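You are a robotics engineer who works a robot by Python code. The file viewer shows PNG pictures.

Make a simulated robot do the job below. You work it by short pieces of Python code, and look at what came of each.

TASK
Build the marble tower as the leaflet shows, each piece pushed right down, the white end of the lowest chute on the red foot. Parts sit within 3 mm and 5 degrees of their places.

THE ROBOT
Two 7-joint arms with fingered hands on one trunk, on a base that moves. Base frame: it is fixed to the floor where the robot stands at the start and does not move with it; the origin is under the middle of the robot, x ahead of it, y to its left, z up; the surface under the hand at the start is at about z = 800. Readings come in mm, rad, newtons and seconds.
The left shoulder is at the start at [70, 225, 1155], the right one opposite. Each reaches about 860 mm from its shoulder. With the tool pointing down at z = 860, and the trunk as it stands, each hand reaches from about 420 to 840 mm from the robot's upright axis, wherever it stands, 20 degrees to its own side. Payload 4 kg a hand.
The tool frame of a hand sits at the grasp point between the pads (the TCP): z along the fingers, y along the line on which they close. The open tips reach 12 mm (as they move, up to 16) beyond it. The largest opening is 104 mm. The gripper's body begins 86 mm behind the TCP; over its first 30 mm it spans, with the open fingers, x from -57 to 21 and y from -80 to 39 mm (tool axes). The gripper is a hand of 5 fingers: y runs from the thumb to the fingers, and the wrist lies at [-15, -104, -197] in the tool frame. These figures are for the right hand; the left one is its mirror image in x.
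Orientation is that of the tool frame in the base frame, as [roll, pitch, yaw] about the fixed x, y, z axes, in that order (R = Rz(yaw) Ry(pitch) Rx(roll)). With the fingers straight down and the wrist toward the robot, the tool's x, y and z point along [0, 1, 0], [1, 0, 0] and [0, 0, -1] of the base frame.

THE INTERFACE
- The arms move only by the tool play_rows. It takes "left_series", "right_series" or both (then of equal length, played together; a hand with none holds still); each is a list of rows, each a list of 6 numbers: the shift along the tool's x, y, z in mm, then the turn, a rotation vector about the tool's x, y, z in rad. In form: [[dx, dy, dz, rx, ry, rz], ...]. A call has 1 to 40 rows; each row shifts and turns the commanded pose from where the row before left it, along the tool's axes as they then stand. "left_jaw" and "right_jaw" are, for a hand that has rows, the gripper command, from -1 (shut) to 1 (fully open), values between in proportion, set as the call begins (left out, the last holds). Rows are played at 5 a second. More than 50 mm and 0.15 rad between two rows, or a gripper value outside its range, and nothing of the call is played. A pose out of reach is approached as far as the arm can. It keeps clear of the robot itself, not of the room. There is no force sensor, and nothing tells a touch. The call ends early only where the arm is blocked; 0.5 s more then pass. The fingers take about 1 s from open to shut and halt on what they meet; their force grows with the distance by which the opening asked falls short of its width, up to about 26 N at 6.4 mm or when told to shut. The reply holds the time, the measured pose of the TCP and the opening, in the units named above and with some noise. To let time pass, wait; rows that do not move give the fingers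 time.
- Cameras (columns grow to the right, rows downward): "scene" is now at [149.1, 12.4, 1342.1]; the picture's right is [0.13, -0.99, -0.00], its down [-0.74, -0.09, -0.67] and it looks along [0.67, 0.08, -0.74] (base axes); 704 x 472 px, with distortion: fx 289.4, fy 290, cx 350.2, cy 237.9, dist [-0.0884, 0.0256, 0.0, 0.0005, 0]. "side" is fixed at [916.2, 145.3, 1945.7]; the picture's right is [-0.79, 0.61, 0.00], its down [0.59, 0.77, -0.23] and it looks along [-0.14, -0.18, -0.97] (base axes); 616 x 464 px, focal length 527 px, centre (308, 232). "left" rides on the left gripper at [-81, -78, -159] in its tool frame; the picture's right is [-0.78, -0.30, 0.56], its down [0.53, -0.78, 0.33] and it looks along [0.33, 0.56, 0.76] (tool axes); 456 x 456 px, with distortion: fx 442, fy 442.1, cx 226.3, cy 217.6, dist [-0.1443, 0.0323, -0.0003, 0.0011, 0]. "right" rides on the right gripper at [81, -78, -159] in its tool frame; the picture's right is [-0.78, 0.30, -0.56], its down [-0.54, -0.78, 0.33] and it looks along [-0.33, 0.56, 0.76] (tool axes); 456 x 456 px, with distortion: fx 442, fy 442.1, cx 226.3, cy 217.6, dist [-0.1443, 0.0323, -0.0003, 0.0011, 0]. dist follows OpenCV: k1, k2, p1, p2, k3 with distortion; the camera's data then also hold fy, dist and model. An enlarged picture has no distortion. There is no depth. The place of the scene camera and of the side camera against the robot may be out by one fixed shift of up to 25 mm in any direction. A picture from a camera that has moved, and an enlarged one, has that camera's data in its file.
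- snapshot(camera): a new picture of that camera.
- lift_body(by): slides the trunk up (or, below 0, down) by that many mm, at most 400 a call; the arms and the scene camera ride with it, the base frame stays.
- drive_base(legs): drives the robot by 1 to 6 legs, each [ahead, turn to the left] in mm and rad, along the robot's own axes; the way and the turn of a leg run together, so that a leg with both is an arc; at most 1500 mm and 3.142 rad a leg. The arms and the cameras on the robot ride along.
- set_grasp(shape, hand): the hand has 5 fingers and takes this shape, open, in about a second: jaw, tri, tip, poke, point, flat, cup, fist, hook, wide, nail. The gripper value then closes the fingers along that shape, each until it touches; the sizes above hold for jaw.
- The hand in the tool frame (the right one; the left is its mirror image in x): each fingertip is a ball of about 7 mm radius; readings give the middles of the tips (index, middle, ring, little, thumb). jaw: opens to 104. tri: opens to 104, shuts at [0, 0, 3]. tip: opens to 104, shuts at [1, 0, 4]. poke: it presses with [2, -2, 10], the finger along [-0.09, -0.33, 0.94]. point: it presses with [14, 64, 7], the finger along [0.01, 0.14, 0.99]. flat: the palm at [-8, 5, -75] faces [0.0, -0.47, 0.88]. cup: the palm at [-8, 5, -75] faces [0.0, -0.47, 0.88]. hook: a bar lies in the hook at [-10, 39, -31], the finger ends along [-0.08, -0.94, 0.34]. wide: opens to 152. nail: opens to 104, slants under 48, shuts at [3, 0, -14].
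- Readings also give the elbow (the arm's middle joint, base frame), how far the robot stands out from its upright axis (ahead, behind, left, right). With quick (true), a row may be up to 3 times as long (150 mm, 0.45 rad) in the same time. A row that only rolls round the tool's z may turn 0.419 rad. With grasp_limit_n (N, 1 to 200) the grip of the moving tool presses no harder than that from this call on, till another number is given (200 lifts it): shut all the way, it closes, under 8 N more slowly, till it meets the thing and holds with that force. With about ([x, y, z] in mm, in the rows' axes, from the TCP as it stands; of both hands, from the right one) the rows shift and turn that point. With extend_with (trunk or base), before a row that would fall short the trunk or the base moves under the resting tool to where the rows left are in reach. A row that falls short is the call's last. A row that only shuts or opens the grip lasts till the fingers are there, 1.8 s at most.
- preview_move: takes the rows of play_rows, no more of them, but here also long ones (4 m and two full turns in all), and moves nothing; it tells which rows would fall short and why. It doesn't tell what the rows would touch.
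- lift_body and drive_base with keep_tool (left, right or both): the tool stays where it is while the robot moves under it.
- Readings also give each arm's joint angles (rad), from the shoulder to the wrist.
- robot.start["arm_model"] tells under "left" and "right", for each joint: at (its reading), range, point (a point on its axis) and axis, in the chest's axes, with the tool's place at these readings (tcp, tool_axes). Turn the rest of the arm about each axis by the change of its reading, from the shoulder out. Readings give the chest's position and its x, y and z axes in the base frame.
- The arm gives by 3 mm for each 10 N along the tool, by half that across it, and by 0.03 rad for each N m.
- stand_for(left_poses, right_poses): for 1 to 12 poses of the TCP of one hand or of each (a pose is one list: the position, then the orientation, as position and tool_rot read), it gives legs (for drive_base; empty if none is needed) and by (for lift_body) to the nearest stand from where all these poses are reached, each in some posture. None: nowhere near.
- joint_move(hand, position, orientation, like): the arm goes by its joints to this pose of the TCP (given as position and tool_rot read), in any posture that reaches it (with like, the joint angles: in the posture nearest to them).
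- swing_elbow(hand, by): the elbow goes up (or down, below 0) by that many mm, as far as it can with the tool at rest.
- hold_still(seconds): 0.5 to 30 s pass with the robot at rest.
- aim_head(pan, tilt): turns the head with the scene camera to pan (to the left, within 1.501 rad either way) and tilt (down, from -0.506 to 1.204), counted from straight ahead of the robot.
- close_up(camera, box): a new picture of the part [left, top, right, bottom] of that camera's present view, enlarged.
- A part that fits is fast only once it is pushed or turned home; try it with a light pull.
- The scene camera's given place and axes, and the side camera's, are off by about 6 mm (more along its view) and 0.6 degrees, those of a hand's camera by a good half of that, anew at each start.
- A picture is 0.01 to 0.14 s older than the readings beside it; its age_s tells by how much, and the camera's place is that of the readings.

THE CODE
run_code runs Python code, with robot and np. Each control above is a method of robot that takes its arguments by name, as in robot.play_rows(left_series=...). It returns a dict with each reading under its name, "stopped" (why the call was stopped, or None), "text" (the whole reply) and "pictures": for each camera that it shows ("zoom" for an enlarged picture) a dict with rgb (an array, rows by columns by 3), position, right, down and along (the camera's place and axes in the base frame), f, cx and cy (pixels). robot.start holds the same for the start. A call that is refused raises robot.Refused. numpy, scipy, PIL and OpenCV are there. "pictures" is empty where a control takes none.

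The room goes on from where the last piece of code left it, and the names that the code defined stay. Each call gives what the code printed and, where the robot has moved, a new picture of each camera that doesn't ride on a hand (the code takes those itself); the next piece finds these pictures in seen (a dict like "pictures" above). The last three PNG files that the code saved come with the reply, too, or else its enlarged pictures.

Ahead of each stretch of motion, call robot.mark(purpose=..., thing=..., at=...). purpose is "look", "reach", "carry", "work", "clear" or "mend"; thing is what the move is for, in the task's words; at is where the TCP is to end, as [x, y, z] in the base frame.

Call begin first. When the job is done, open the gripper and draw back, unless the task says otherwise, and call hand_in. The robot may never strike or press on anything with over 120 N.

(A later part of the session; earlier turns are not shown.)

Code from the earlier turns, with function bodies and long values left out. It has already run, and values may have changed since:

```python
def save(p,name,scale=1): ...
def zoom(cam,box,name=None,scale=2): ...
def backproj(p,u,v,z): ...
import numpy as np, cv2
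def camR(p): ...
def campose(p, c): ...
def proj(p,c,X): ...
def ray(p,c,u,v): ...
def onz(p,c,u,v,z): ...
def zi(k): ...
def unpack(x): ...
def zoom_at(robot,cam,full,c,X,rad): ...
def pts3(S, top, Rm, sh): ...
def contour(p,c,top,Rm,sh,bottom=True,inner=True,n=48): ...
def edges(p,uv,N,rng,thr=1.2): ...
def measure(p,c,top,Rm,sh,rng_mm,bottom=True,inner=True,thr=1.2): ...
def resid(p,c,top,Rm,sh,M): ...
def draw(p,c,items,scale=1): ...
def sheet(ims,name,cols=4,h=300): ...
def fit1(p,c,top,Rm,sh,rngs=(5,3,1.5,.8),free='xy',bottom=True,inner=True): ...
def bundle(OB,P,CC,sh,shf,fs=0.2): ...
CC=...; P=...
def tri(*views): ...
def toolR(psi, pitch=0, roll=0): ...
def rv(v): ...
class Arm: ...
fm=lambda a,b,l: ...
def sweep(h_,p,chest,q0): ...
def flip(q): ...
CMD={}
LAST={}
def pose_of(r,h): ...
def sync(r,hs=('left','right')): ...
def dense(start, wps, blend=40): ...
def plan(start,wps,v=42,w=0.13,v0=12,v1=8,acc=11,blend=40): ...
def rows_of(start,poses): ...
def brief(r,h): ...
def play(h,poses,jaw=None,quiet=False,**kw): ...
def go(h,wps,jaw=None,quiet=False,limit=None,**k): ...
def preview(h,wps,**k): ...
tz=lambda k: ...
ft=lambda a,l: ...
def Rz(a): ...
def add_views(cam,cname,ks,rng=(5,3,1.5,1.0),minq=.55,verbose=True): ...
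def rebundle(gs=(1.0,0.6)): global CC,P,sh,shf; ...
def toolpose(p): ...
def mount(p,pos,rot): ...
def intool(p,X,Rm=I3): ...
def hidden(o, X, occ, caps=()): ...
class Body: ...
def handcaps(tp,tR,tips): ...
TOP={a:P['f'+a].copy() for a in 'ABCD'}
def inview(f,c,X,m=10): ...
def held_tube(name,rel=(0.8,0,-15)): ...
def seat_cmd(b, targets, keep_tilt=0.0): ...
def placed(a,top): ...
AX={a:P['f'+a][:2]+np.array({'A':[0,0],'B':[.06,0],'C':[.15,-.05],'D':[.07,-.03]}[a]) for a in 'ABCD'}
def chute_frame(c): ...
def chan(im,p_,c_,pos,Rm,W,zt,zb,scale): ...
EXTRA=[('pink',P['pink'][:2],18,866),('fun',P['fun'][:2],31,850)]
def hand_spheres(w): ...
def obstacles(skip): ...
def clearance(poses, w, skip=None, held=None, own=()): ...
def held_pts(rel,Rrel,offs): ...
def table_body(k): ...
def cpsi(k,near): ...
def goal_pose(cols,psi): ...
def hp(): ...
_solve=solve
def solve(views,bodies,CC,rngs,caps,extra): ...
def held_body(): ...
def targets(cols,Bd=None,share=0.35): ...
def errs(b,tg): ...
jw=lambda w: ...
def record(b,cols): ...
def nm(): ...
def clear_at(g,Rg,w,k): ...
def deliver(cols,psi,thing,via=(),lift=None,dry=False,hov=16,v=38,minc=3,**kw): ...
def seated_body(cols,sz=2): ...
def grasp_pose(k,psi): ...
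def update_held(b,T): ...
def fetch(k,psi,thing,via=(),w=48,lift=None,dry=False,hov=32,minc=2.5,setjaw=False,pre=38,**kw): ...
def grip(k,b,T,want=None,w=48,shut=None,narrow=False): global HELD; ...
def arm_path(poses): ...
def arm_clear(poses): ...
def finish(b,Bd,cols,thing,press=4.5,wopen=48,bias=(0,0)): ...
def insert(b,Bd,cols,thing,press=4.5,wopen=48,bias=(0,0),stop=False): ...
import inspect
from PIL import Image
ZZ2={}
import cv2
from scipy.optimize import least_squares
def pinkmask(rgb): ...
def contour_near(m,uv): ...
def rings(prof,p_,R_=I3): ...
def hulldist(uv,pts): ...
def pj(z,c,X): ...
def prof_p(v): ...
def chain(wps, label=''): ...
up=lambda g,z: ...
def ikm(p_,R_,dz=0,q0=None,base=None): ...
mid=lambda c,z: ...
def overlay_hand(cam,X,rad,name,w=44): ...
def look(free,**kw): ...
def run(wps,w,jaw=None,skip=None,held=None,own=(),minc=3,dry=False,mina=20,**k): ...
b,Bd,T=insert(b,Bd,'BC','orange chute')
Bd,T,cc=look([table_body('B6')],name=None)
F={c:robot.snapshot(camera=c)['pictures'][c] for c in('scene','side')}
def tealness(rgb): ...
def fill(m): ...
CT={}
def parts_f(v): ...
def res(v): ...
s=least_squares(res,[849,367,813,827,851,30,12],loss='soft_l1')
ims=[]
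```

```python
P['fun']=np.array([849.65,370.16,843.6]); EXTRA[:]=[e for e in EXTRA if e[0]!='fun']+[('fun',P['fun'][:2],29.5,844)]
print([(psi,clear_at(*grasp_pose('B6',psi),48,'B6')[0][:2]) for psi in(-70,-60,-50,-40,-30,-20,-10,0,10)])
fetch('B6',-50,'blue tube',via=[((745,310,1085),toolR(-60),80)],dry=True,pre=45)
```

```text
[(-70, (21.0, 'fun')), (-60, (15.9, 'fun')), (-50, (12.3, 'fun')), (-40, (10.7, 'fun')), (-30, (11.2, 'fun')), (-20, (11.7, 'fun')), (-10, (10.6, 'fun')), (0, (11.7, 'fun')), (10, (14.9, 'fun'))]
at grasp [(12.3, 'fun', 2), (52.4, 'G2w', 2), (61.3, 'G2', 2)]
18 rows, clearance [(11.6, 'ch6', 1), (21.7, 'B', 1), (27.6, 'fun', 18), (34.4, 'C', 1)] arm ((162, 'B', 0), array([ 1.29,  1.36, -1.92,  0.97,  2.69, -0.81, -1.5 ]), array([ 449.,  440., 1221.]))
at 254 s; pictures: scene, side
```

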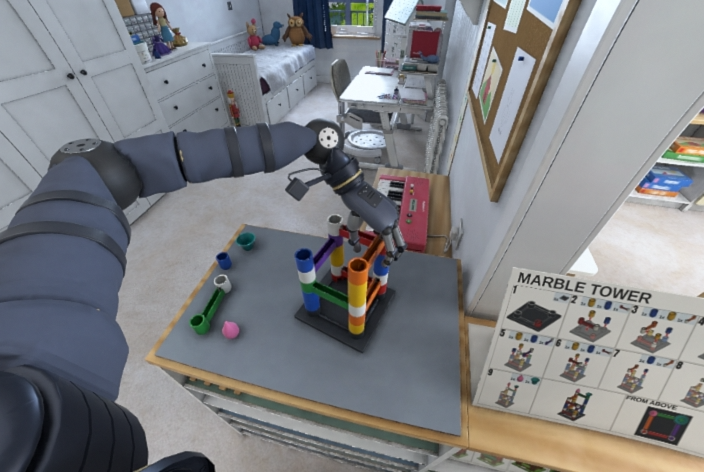

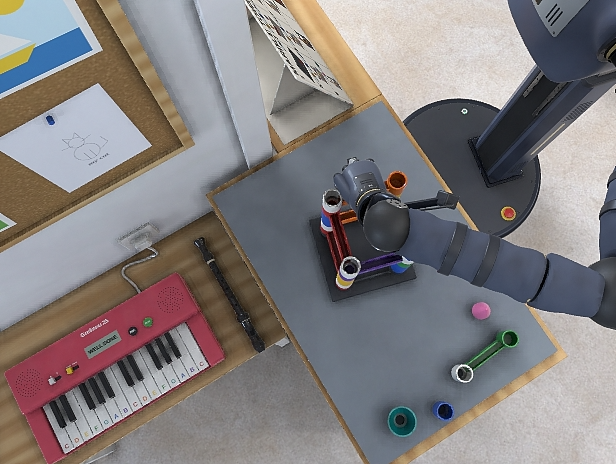

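```python
b,T=fetch('B6',-44,'blue tube',via=[((735,270,1085),toolR(-58),90)],pre=45)
r=grip('B6',b,T)
viaB=[((725,300,1072),toolR(-45),70)]
deliver('D',-46,'blue tube',lift=915,via=viaB,v=36,dry=True)
```

```text
at grasp [(11.0, 'fun', 2), (48.3, 'G2w', 2), (57.8, 'G2', 2)]
18 rows, clearance [(11.6, 'ch6', 1), (21.7, 'B', 1), (27.1, 'fun', 18), (34.4, 'C', 1)] arm ((162, 'B', 0), array([ 1.32,  1.4 , -1.96,  1.04,  2.66, -0.71, -1.38]), array([ 441.,  446., 1226.]))
t 258.1 left [773.  404.7 868.1] off [ 4.33 -1.11 -0.93] mrad [ 0.4  3.3 -5.9] w 48.0 q [ 1.19  1.38 -1.81  1.    2.62 -0.73 -1.38] elb [ 444.  439. 1223.] 
Traceback (most recent call last):
  File "code70", line 15, in fetch
    b=table_body(k); Bd,T,cc=look([b],name=nm())
                             ~~~~^^^^^^^^^^^^^^^
  File "code112", line 3, in look
    Bd,T,cc=look0(free,**kw)
            ~~~~~^^^^^^^^^^^
  File "code52", line 25, in look
    cc,stat=solve(views,bodies,CC,rngs,caps,extra)
            ~~~~~^^^^^^^^^^^^^^^^^^^^^^^^^^^^^^^^^
  File "code53", line 6, in solve
    if not starts: return _solve(views,bodies,CC,rngs,caps,extra)
                          ~~~~~~^^^^^^^^^^^^^^^^^^^^^^^^^^^^^^^^^
TypeError: 'numpy.ndarray' object is not callable
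at 258 s; pictures: scene, side, 2233_zoom.png, 2234_zoom.png, 2235_zoom.png
```

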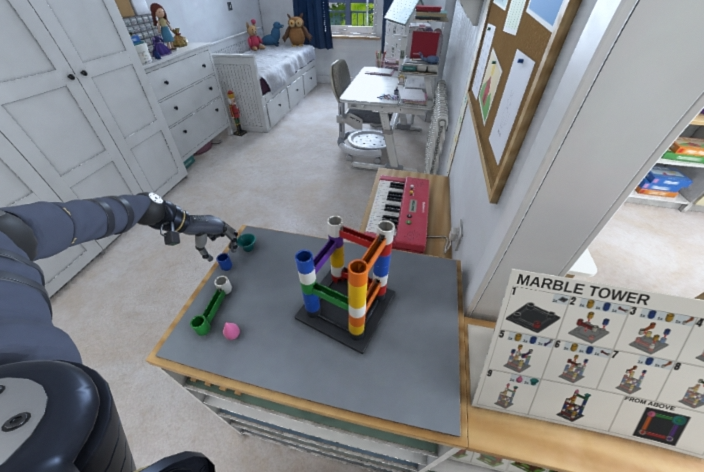

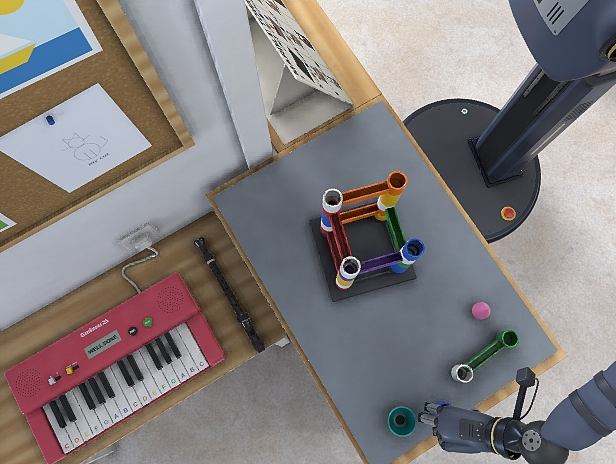

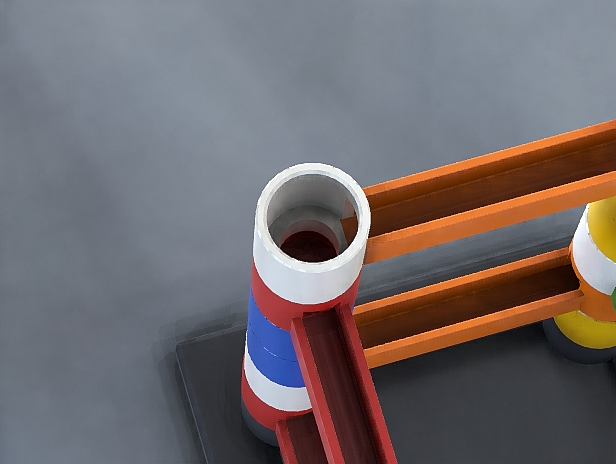

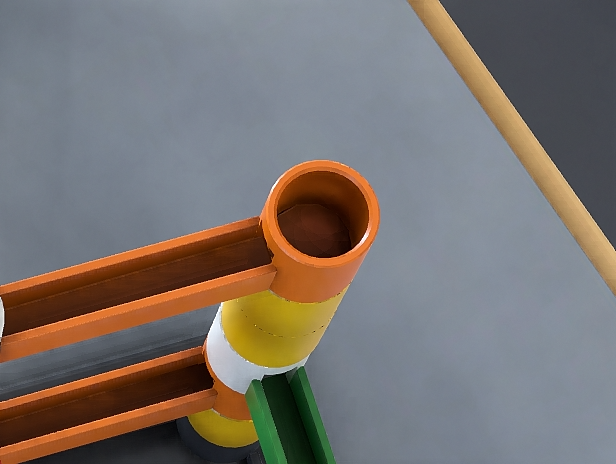

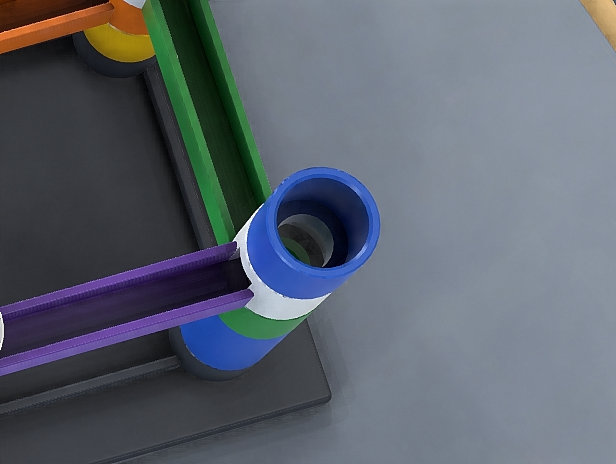

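```python
import types
def names(co):
    s=set(co.co_names)
    for k in co.co_consts:
        if isinstance(k,types.CodeType): s|=names(k)
    return s
G=_solve.__globals__
print(G is globals(), _solve.__code__.co_filename, _solve.__code__.co_firstlineno)
print({n:type(G[n]).__name__ for n in names(_solve.__code__) if n in G})
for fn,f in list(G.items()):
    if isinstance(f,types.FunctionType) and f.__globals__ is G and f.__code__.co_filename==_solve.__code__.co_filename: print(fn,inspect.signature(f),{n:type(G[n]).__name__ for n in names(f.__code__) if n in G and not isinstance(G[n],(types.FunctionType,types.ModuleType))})
import os; print(os.getcwd(),[f for f in os.listdir('.') if not f.endswith('.png')][:30])
```

```text
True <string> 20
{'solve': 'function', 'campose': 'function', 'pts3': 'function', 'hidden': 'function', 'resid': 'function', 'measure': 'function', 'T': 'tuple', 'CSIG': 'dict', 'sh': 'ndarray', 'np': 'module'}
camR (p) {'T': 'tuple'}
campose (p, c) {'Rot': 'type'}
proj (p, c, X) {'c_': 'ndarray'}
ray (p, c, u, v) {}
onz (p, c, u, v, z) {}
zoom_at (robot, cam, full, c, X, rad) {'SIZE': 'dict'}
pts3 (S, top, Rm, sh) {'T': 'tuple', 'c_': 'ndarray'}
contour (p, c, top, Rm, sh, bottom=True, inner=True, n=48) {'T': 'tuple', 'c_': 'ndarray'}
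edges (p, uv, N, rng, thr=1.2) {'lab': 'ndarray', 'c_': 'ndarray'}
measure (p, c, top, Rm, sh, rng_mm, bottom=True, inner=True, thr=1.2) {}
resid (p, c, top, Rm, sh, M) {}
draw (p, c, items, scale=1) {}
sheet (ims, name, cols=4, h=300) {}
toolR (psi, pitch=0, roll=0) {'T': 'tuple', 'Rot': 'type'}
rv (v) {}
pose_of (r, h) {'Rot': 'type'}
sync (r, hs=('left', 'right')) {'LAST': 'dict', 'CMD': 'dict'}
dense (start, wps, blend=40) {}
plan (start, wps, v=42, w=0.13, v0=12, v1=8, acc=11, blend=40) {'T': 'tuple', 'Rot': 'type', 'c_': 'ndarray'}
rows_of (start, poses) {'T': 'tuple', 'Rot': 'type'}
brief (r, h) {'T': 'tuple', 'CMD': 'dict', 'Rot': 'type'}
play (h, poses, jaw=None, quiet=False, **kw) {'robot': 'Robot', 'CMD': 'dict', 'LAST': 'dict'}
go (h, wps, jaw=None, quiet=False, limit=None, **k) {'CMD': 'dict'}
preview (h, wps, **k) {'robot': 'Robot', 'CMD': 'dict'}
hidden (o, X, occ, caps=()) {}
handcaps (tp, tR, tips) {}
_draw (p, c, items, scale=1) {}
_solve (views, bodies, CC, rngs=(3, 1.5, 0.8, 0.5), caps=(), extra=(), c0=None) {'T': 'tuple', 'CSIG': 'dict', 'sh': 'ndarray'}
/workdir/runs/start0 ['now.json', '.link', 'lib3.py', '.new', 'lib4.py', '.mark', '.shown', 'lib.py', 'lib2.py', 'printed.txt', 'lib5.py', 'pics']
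at 258 s; pictures: none, as the robot has not moved
```

```python
src=open('lib2.py').read()
if 'def lab' not in src: src=open('lib.py').read()
i=src.index('def lab'); j=src.index('\ndef ',i+5); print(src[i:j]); exec(src[i:j],globals())
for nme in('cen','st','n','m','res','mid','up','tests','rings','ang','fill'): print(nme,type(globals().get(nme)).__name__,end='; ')
b=table_body('B6'); Bd,T,cc=look([b],name=nm())
r=grip('B6',b,T)
viaB=[((725,300,1072),toolR(-45),70)]
deliver('D',-46,'blue tube',lift=915,via=viaB,v=36,dry=True)
```

```text
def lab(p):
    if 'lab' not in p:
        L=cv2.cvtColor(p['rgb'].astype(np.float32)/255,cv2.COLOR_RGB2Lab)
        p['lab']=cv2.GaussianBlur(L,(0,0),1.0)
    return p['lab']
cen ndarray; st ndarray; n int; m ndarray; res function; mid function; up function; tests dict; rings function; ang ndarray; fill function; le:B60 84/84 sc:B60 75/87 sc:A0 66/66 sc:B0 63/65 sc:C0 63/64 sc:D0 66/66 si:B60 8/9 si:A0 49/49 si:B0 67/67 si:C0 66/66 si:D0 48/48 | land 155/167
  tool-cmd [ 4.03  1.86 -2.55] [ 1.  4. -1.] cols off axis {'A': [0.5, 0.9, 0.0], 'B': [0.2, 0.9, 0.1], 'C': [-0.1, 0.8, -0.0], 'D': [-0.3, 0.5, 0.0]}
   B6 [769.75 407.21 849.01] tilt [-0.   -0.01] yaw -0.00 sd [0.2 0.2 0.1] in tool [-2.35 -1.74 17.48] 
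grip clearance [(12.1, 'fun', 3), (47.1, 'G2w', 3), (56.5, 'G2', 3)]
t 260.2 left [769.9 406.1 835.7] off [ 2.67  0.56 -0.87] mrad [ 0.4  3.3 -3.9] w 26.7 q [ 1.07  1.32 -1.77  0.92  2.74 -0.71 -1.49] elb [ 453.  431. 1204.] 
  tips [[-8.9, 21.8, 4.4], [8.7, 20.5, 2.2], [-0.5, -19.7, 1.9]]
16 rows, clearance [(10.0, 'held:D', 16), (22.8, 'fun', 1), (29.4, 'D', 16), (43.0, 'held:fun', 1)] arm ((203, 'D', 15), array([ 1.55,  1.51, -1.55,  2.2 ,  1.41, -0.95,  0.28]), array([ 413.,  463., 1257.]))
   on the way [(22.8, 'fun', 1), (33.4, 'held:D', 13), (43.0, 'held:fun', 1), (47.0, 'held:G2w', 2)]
at 260 s; pictures: scene, side, v52.png
```

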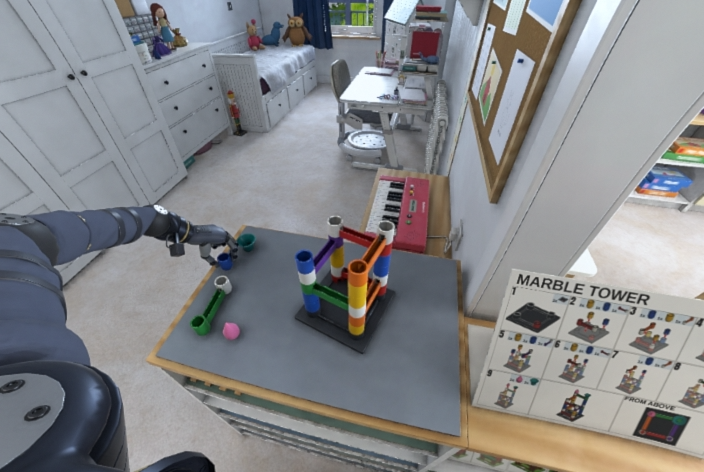

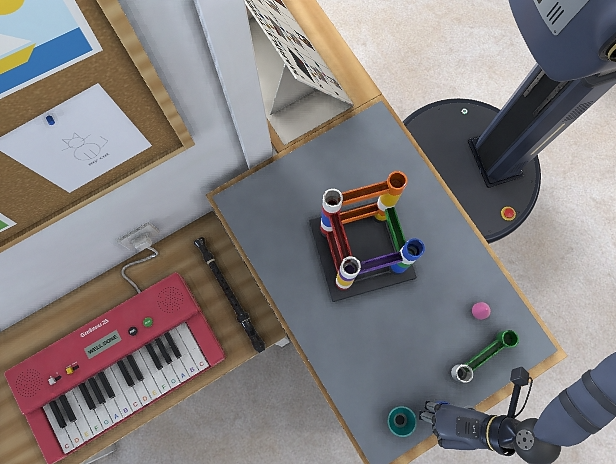

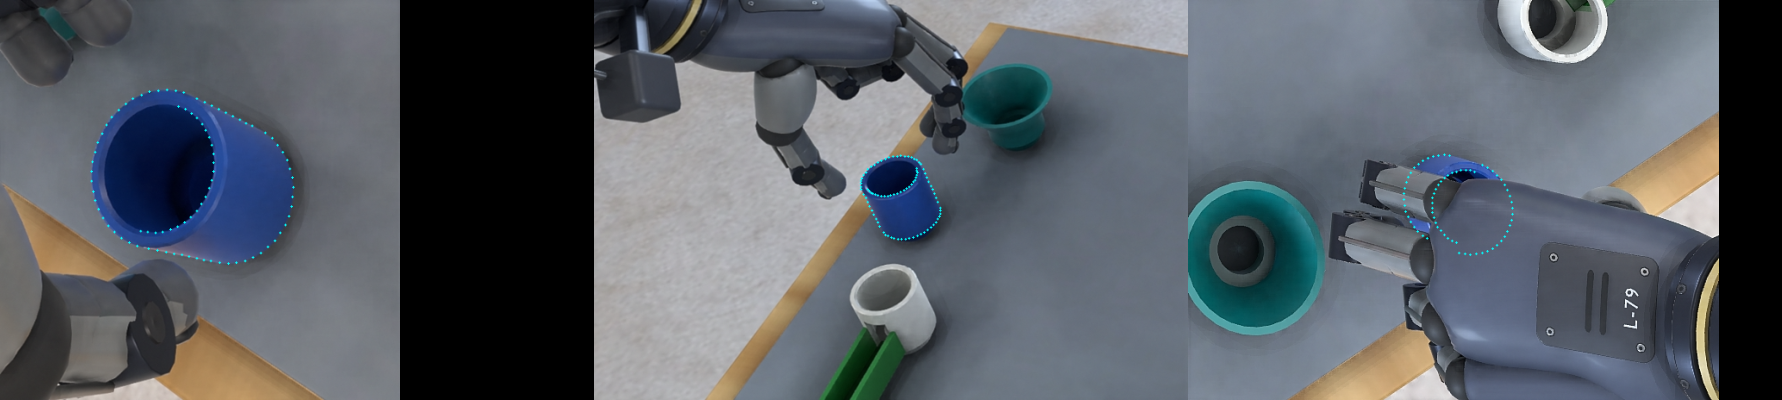

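```python
TOP['C'][:2]=AX['C']+[-0.1,0.8]; TOP['B'][:2]=AX['B']+[0.2,0.9]
b,Bd=deliver('D',-46,'blue tube',lift=915,via=viaB,v=36)
Fs=robot.snapshot(camera='scene')['pictures']['scene']; zf=zoom_at(robot,'scene',Fs,CC['scene'],b.pose()[0]-[0,0,0],55); HB=(b.pose(),CMD['left'],LAST['r']['left_fingertips'])
b,Bd,T=insert(b,Bd,'D','blue tube')
im=cv2.resize(zf['rgb'],None,fx=2,fy=2,interpolation=cv2.INTER_CUBIC)
pp,RR=HB[0]
for u_ in pj(zf,CC['scene'],rings([(17.5,0),(29,6),(17.5,-12)],pp,RR)): cv2.circle(im,(int(u_[0]*2),int(u_[1]*2)),1,(255,255,0),-1)
Image.fromarray(im).save('fg1.png')
```

```text
16 rows, clearance [(10.0, 'held:D', 16), (22.8, 'fun', 1), (29.4, 'D', 16), (43.0, 'held:fun', 1)] arm ((203, 'D', 15), array([ 1.55,  1.51, -1.55,  2.2 ,  1.41, -0.95,  0.28]), array([ 413.,  463., 1257.]))
   on the way [(22.8, 'fun', 1), (33.4, 'held:D', 13), (43.0, 'held:fun', 1), (47.0, 'held:G2w', 2)]
t 263.9 left [ 653.8  123.6 1062.1] off [2.76 1.73 0.07] mrad [-0.3  1.1 -4.9] w 26.7 q [ 1.31  1.51 -1.29  2.19  1.42 -0.97  0.26] elb [ 414.  466. 1251.] 
le:B60 75/76 le:D0 41/42 le:B0 57/58 le:C0 65/66 sc:B60 78/79 sc:A0 61/64 sc:D0 49/50 sc:B0 62/66 sc:C0 63/65 si:A0 49/49 si:B0 66/66 si:C0 65/66 | land 157/168
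  tool-cmd [ 1.67  2.97 -0.72] [-1. -1. -7.] cols off axis {'A': [0.5, 1.0, -0.0], 'B': [0.2, 1.0, 0.0], 'C': [-0.1, 0.8, 0.0], 'D': [-0.3, 0.5, -0.0]}
   B6 [ 651.62  121.84 1076.84] tilt [-1.07 -1.24] yaw -0.01 sd [0.3 0.2 0.3] in tool [ -2.86   1.45 -15.53] 
[[ 0.2  -0.77 18.87]]
le:B60 75/78 le:D0 12/12 le:B0 36/36 le:C0 66/66 sc:B60 79/81 sc:A0 57/61 sc:D0 25/34 sc:B0 63/66 sc:C0 62/64 si:A0 49/49 si:B0 66/66 si:C0 66/66 | land 156/166
  tool-cmd [ 1.36  2.6  -1.85] [ 4. -3. -5.] cols off axis {'A': [0.5, 1.0, -0.0], 'B': [0.2, 1.0, 0.0], 'C': [-0.1, 0.8, -0.0], 'D': [-0.4, 0.4, 0.0]}
   B6 [ 652.1   123.97 1061.55] tilt [-0.15 -0.3 ] yaw -0.00 sd [0.3 0.2 0.3] in tool [ -2.81   1.54 -15.4 ] 
  in socket [[0.12, 0.79, 3.5]]
t 265.8 left [ 653.8  126.1 1043.3] off [1.91 1.52 3.37] mrad [-2.7 -7.3 -4.7] w 27.0 q [ 1.26  1.52 -1.32  2.17  1.41 -0.89  0.24] elb [ 407.  464. 1251.] 
le:B60 68/71 le:D0 14/14 le:C0 67/67 sc:B60 69/73 sc:A0 58/66 sc:D0 16/16 sc:B0 63/66 sc:C0 63/65 si:A0 49/49 si:B0 67/67 si:C0 64/66 | land 156/165
  tool-cmd [ 0.87  2.16 -2.68] [ 5. -2. -4.] cols off axis {'A': [0.4, 1.0, -0.0], 'B': [0.2, 1.0, 0.0], 'C': [-0.1, 0.8, 0.0], 'D': [-0.4, 0.3, 0.0]}
   B6 [ 651.32  123.51 1058.11] tilt [-0.07 -0.08] yaw -0.00 sd [0.3 0.2 0.3] in tool [ -3.77   1.33 -20.78] 
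  RESULT off axis [[-0.84, 0.34, 0.08]]
at 267 s; pictures: scene, side, v53.png, v54.png, fg1.png
```

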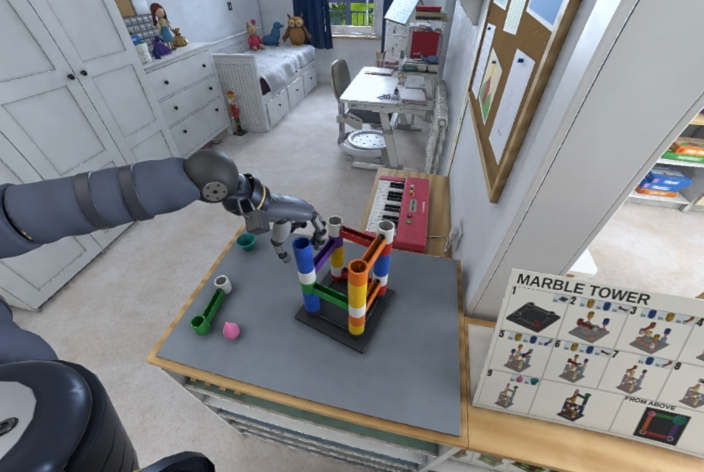

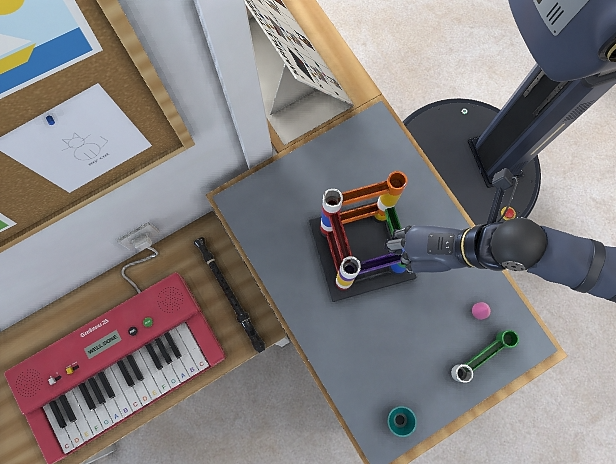

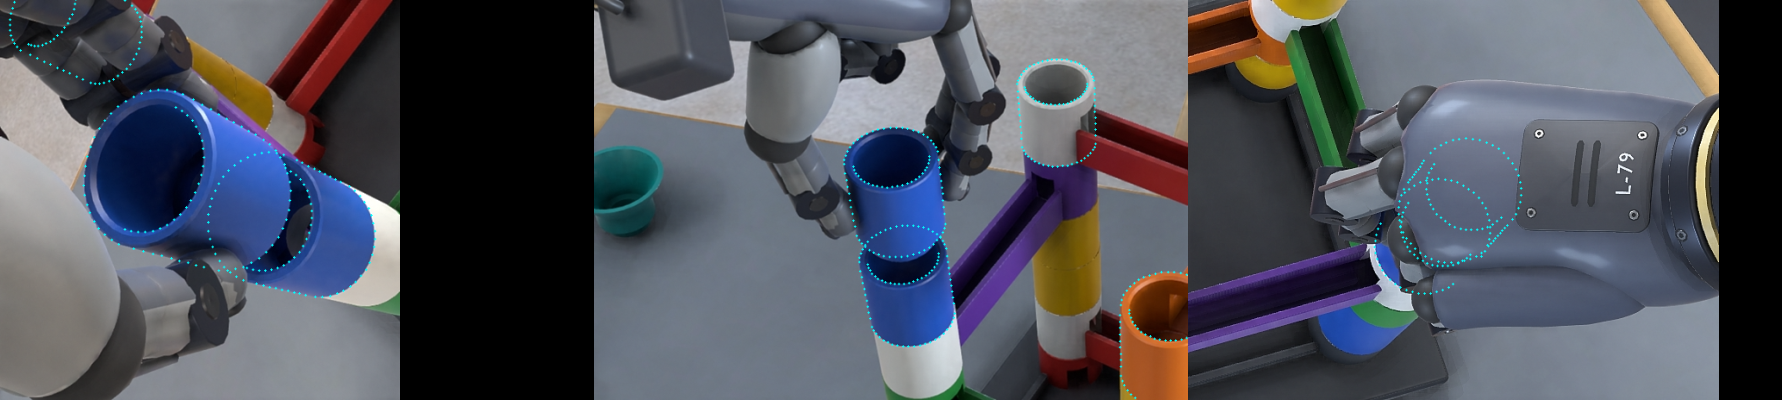

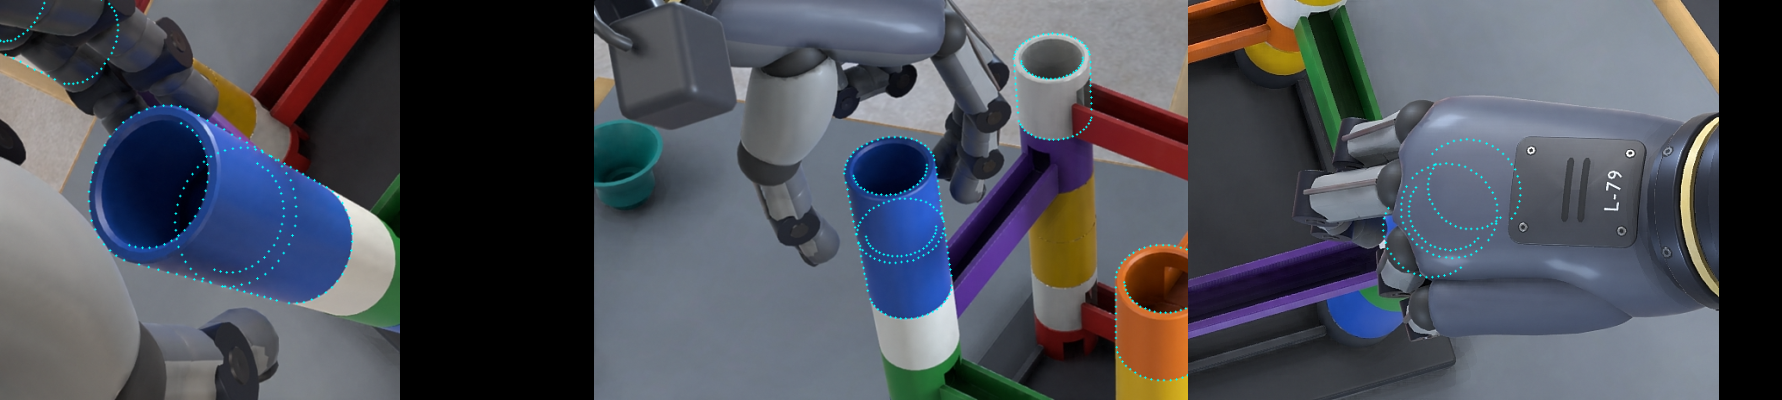

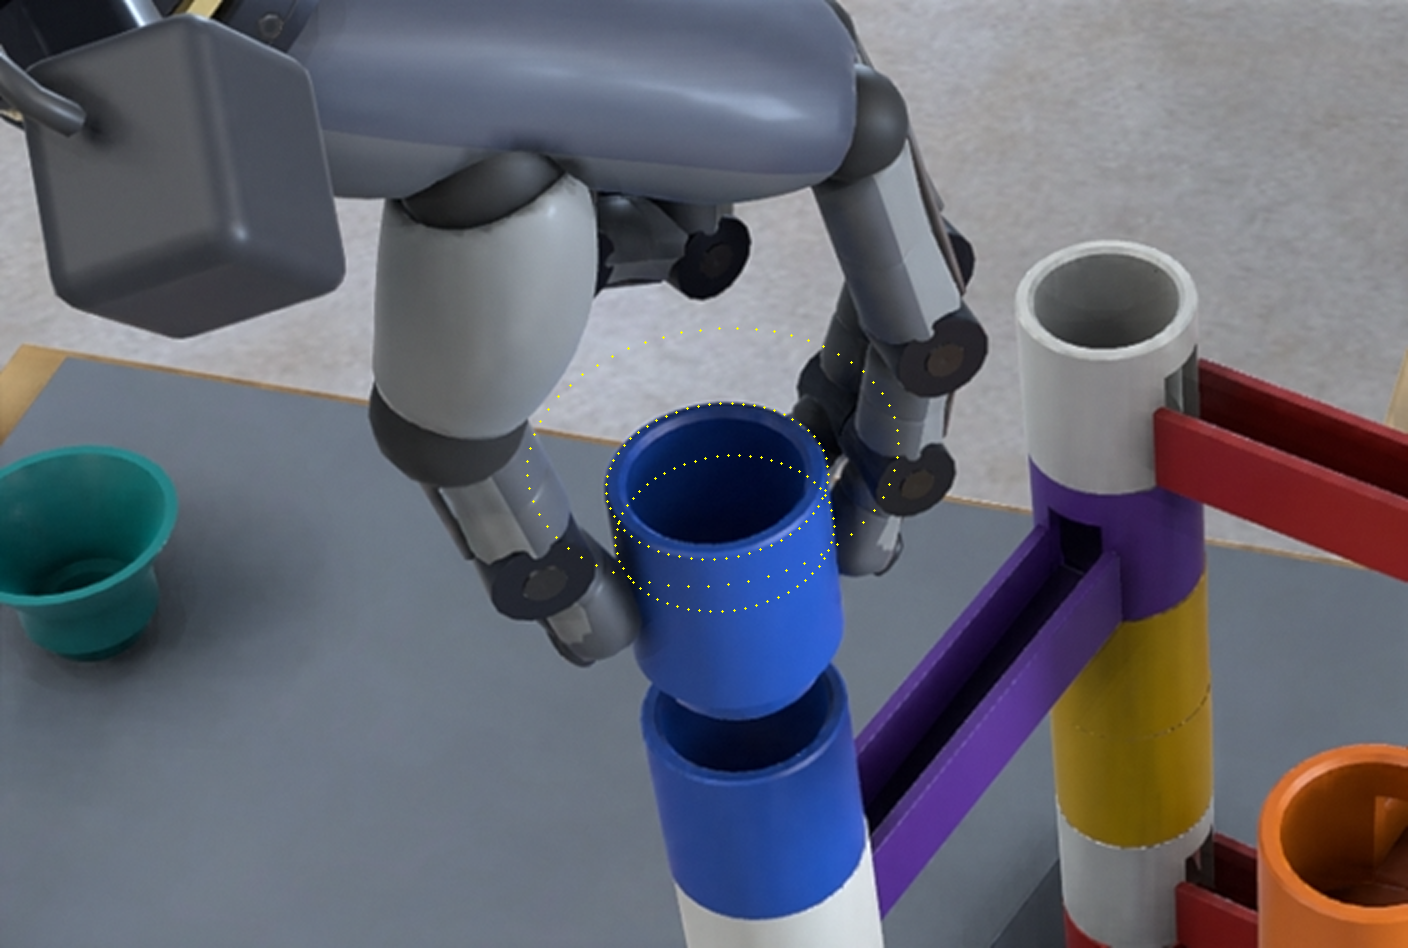

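```python
viaG=[((650,300,1085),toolR(15),70),((633,374,975),toolR(72),40)]
fetch('G2',87,'green chute',via=viaG,dry=True,pre=30)
```

```text
at grasp [(39.6, 'pink', 2), (92.8, 'D', 1), (111.7, 'ch4', 2)]
24 rows, clearance [(5.6, 'D', 1), (51.3, 'pink', 24), (63.9, 'ch4', 1), (65.3, 'A', 1)] arm ((89, 'D', 23), array([ 1.04,  1.45, -1.64,  1.87,  0.87, -1.52,  2.5 ]), array([ 422.,  457., 1225.]))
at 267 s; pictures: scene, side
```

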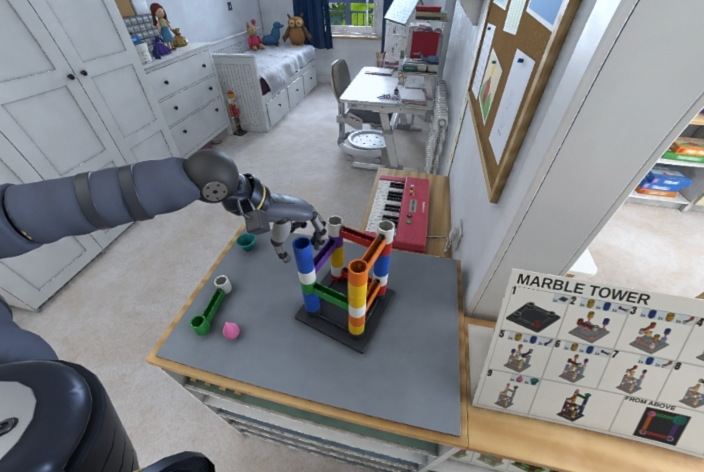

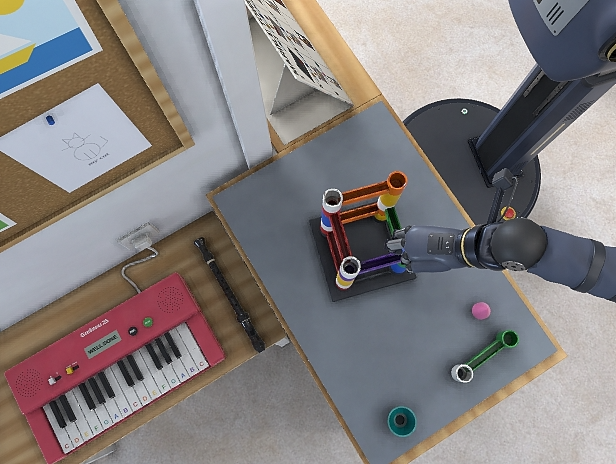

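```python
b,T=fetch('G2',87,'green chute',via=viaG,pre=30)
r=grip('G2',b,T,w=36,narrow=True,want=(0,0,-22))
viaG2=[((645,345,1040),toolR(50),50),((665,215,1130),toolR(-5),55)]
deliver('CD',None,'green chute',lift=900,via=viaG2,v=34,dry=True)
```

```text
at grasp [(39.6, 'pink', 2), (92.8, 'D', 1), (111.7, 'ch4', 2)]
24 rows, clearance [(5.6, 'D', 1), (51.3, 'pink', 24), (63.9, 'ch4', 1), (65.3, 'A', 1)] arm ((89, 'D', 23), array([ 1.04,  1.45, -1.64,  1.87,  0.87, -1.52,  2.5 ]), array([ 422.,  457., 1225.]))
t 272.5 left [633.3 378.5 859.7] off [ 2.99  0.84 -2.33] mrad [ 1.6 -0.1 -4.5] w 48.3 q [ 1.06  1.45 -1.67  1.86  0.87 -1.51  2.5 ] elb [ 423.  456. 1223.] 
le:G20 87/88 sc:G20 30/43 sc:G21 82/86 sc:A0 62/65 sc:D0 66/66 sc:B0 63/65 sc:C0 63/64 si:G20 70/70 si:A0 49/49 si:B0 67/67 si:C0 65/66 si:D0 48/48 | land 0/0
  tool-cmd [ 3.92  3.83 -4.06] [ 2. -2. -5.] cols off axis {'A': [0.4, 1.0, -0.0], 'B': [0.2, 0.9, 0.0], 'C': [-0.1, 0.8, 0.0], 'D': [-0.9, 0.4, 0.1]}
   G2 [631.01 378.51 849.01] tilt [-0.01 -0.01] yaw 177.25 sd [0.2 0.2 0.1] in tool [ 3.09 -3.16  8.94] yaw in tool -0.1
grip clearance [(40.8, 'pink', 3), (91.6, 'D', 1), (111.0, 'ch4', 3)]
t 274.7 left [631.6 376.3 830.8] off [ 3.2   0.3  -0.28] mrad [ 1.5 -2.1 -6.4] w 15.2 q [ 1.12  1.4  -1.81  1.81  0.86 -1.45  2.56] elb [ 437.  448. 1217.] 
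  tips [[-9.0, 15.5, 3.5], [9.7, 15.3, 2.9], [0.4, -12.7, 2.3]]
22 rows, clearance [(10.0, 'held:C', 22), (10.0, 'held:D', 22), (25.5, 'held:ch6', 22), (37.4, 'C', 22)] arm ((87, 'D', 0), array([ 1.52,  1.28, -1.38,  2.37,  1.09, -1.37,  1.09]), array([ 478.,  421., 1253.]))
   on the way [(38.2, 'held:D', 15), (38.3, 'held:pink', 1), (39.4, 'held:C', 19), (48.8, 'pink', 1)]
at 275 s; pictures: scene, side, v55.png
```

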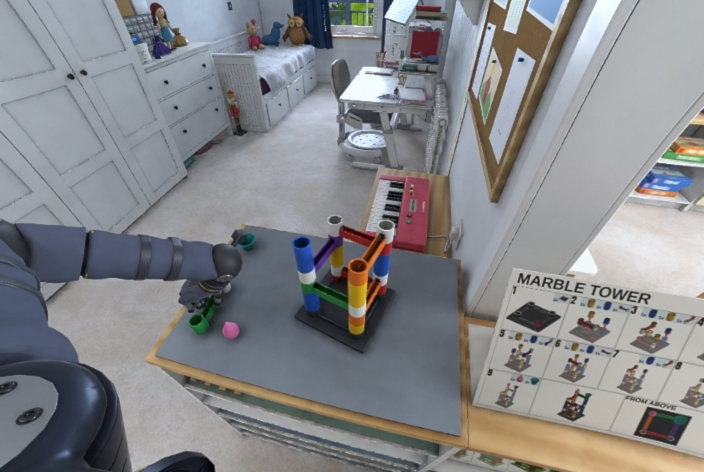

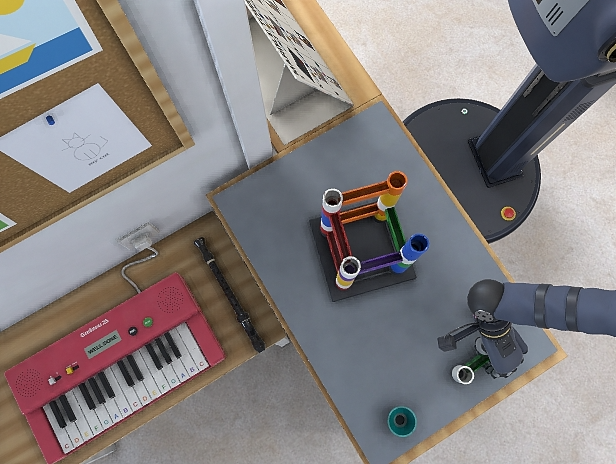

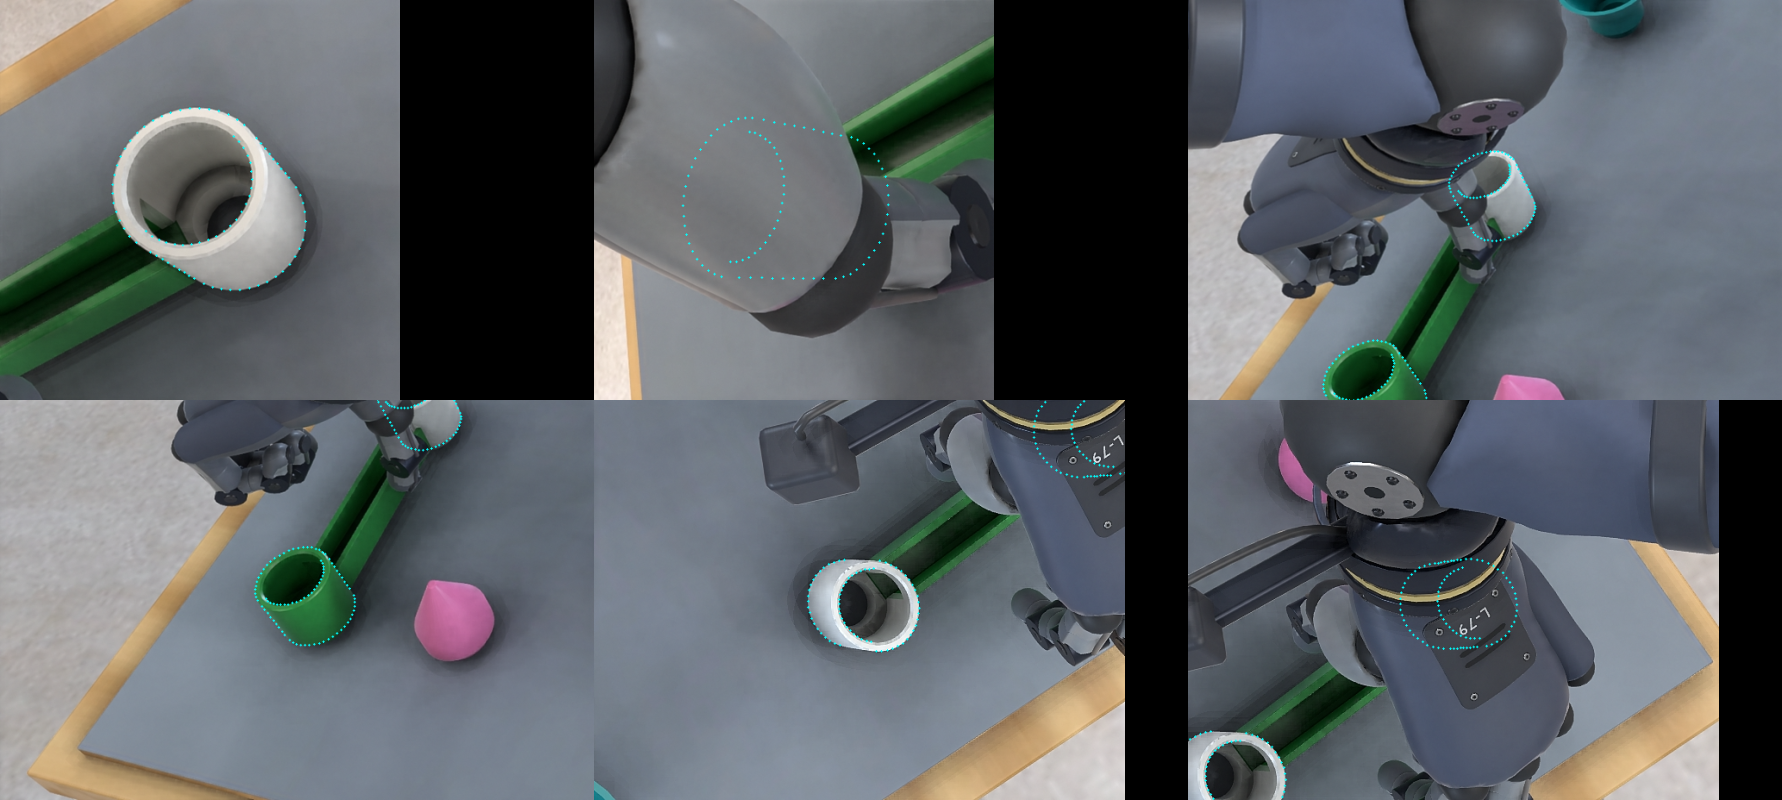

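```python
TOP['D'][:2]=AX['D']+[-0.9,0.4]
b,Bd=deliver('CD',None,'green chute',lift=900,via=viaG2,v=34,minc=9)
```

```text
22 rows, clearance [(10.0, 'held:C', 22), (10.0, 'held:D', 22), (25.5, 'held:ch6', 22), (37.4, 'C', 22)] arm ((87, 'D', 0), array([ 1.52,  1.28, -1.38,  2.37,  1.09, -1.37,  1.09]), array([ 478.,  421., 1253.]))
   on the way [(38.2, 'held:D', 15), (38.3, 'held:pink', 1), (39.4, 'held:C', 19), (48.8, 'pink', 1)]
t 279.7 left [ 627.    66.3 1090.4] off [-1.45  0.27 -0.63] mrad [ 0.6 -1.  -2.1] w 15.4 q [ 1.45  1.28 -1.31  2.38  1.09 -1.38  1.08] elb [ 476.  420. 1247.] 
le:G20 87/87 le:C0 20/22 le:B0 67/67 sc:G20 81/83 sc:B0 61/63 sc:C0 35/37 sc:G21 36/37 sc:D0 40/40 si:G20 50/50 si:C0 21/22 si:G21 43/60 si:D0 5/10 si:A0 49/49 si:B0 66/66 | land 0/0
  tool-cmd [-0.81  1.37 -1.98] [ 0.  0. -5.] cols off axis {'A': [0.4, 1.0, -0.0], 'B': [0.1, 1.0, 0.0], 'C': [-0.0, 0.8, -0.0], 'D': [-0.8, 0.2, 0.1]}
   G2 [ 629.03   68.09 1110.39] tilt [ 1.14 -0.96] yaw 66.76 sd [0.2 0.2 0.2] in tool [  1.16   1.03 -21.34] yaw in tool 1.4
[[-2.68  1.94 15.93]
 [ 0.1   0.63 16.77]]
at 280 s; pictures: scene, side, v56.png
```

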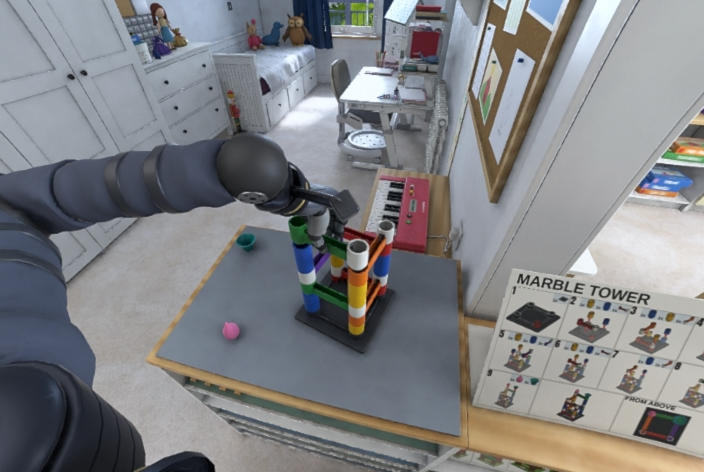

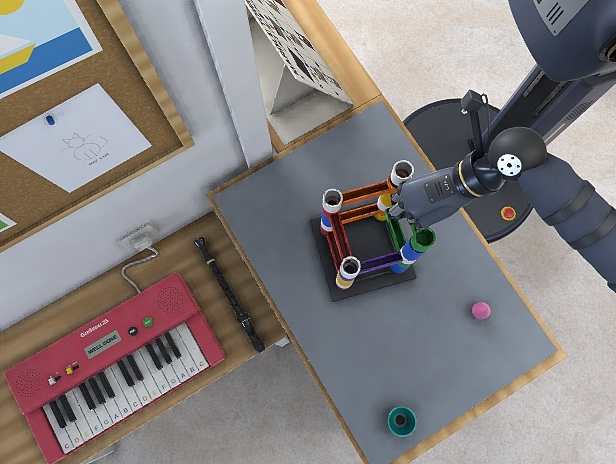

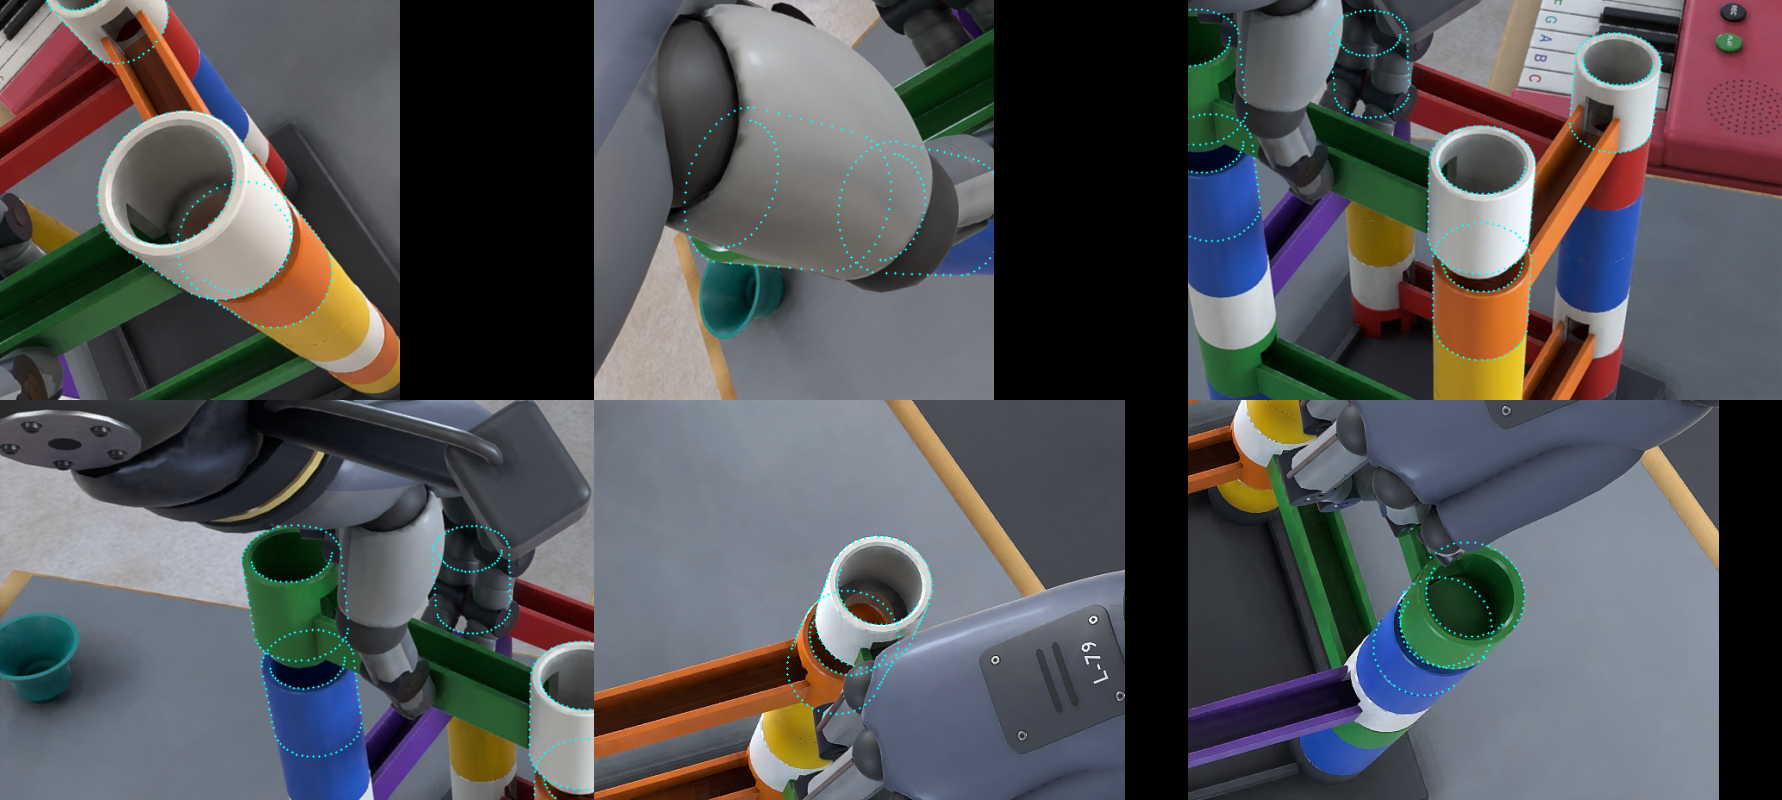

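```python
b,Bd=insert(b,Bd,'CD','green chute',stop=True)
```

```text
le:G20 86/88 le:C0 17/17 le:B0 67/67 sc:G20 88/88 sc:B0 62/63 sc:C0 26/32 sc:G21 33/33 sc:D0 21/25 si:G20 56/58 si:C0 6/6 si:G21 43/59 si:A0 49/49 si:B0 66/66 | land 0/0
  tool-cmd [ 0.66  1.21 -0.98] [ 1.  1. -6.] cols off axis {'A': [0.4, 1.0, -0.0], 'B': [0.2, 1.0, 0.1], 'C': [-0.1, 0.8, -0.0], 'D': [-0.8, 0.2, -0.0]}
   G2 [ 629.94   67.37 1099.06] tilt [ 0.17 -0.06] yaw 68.14 sd [0.2 0.2 0.3] in tool [  1.19   1.16 -21.31] yaw in tool 1.4
  in socket [[0.21, 0.09, 5.05], [0.3, -0.1, 5.02]]
at 281 s; pictures: scene, side, v57.png
```

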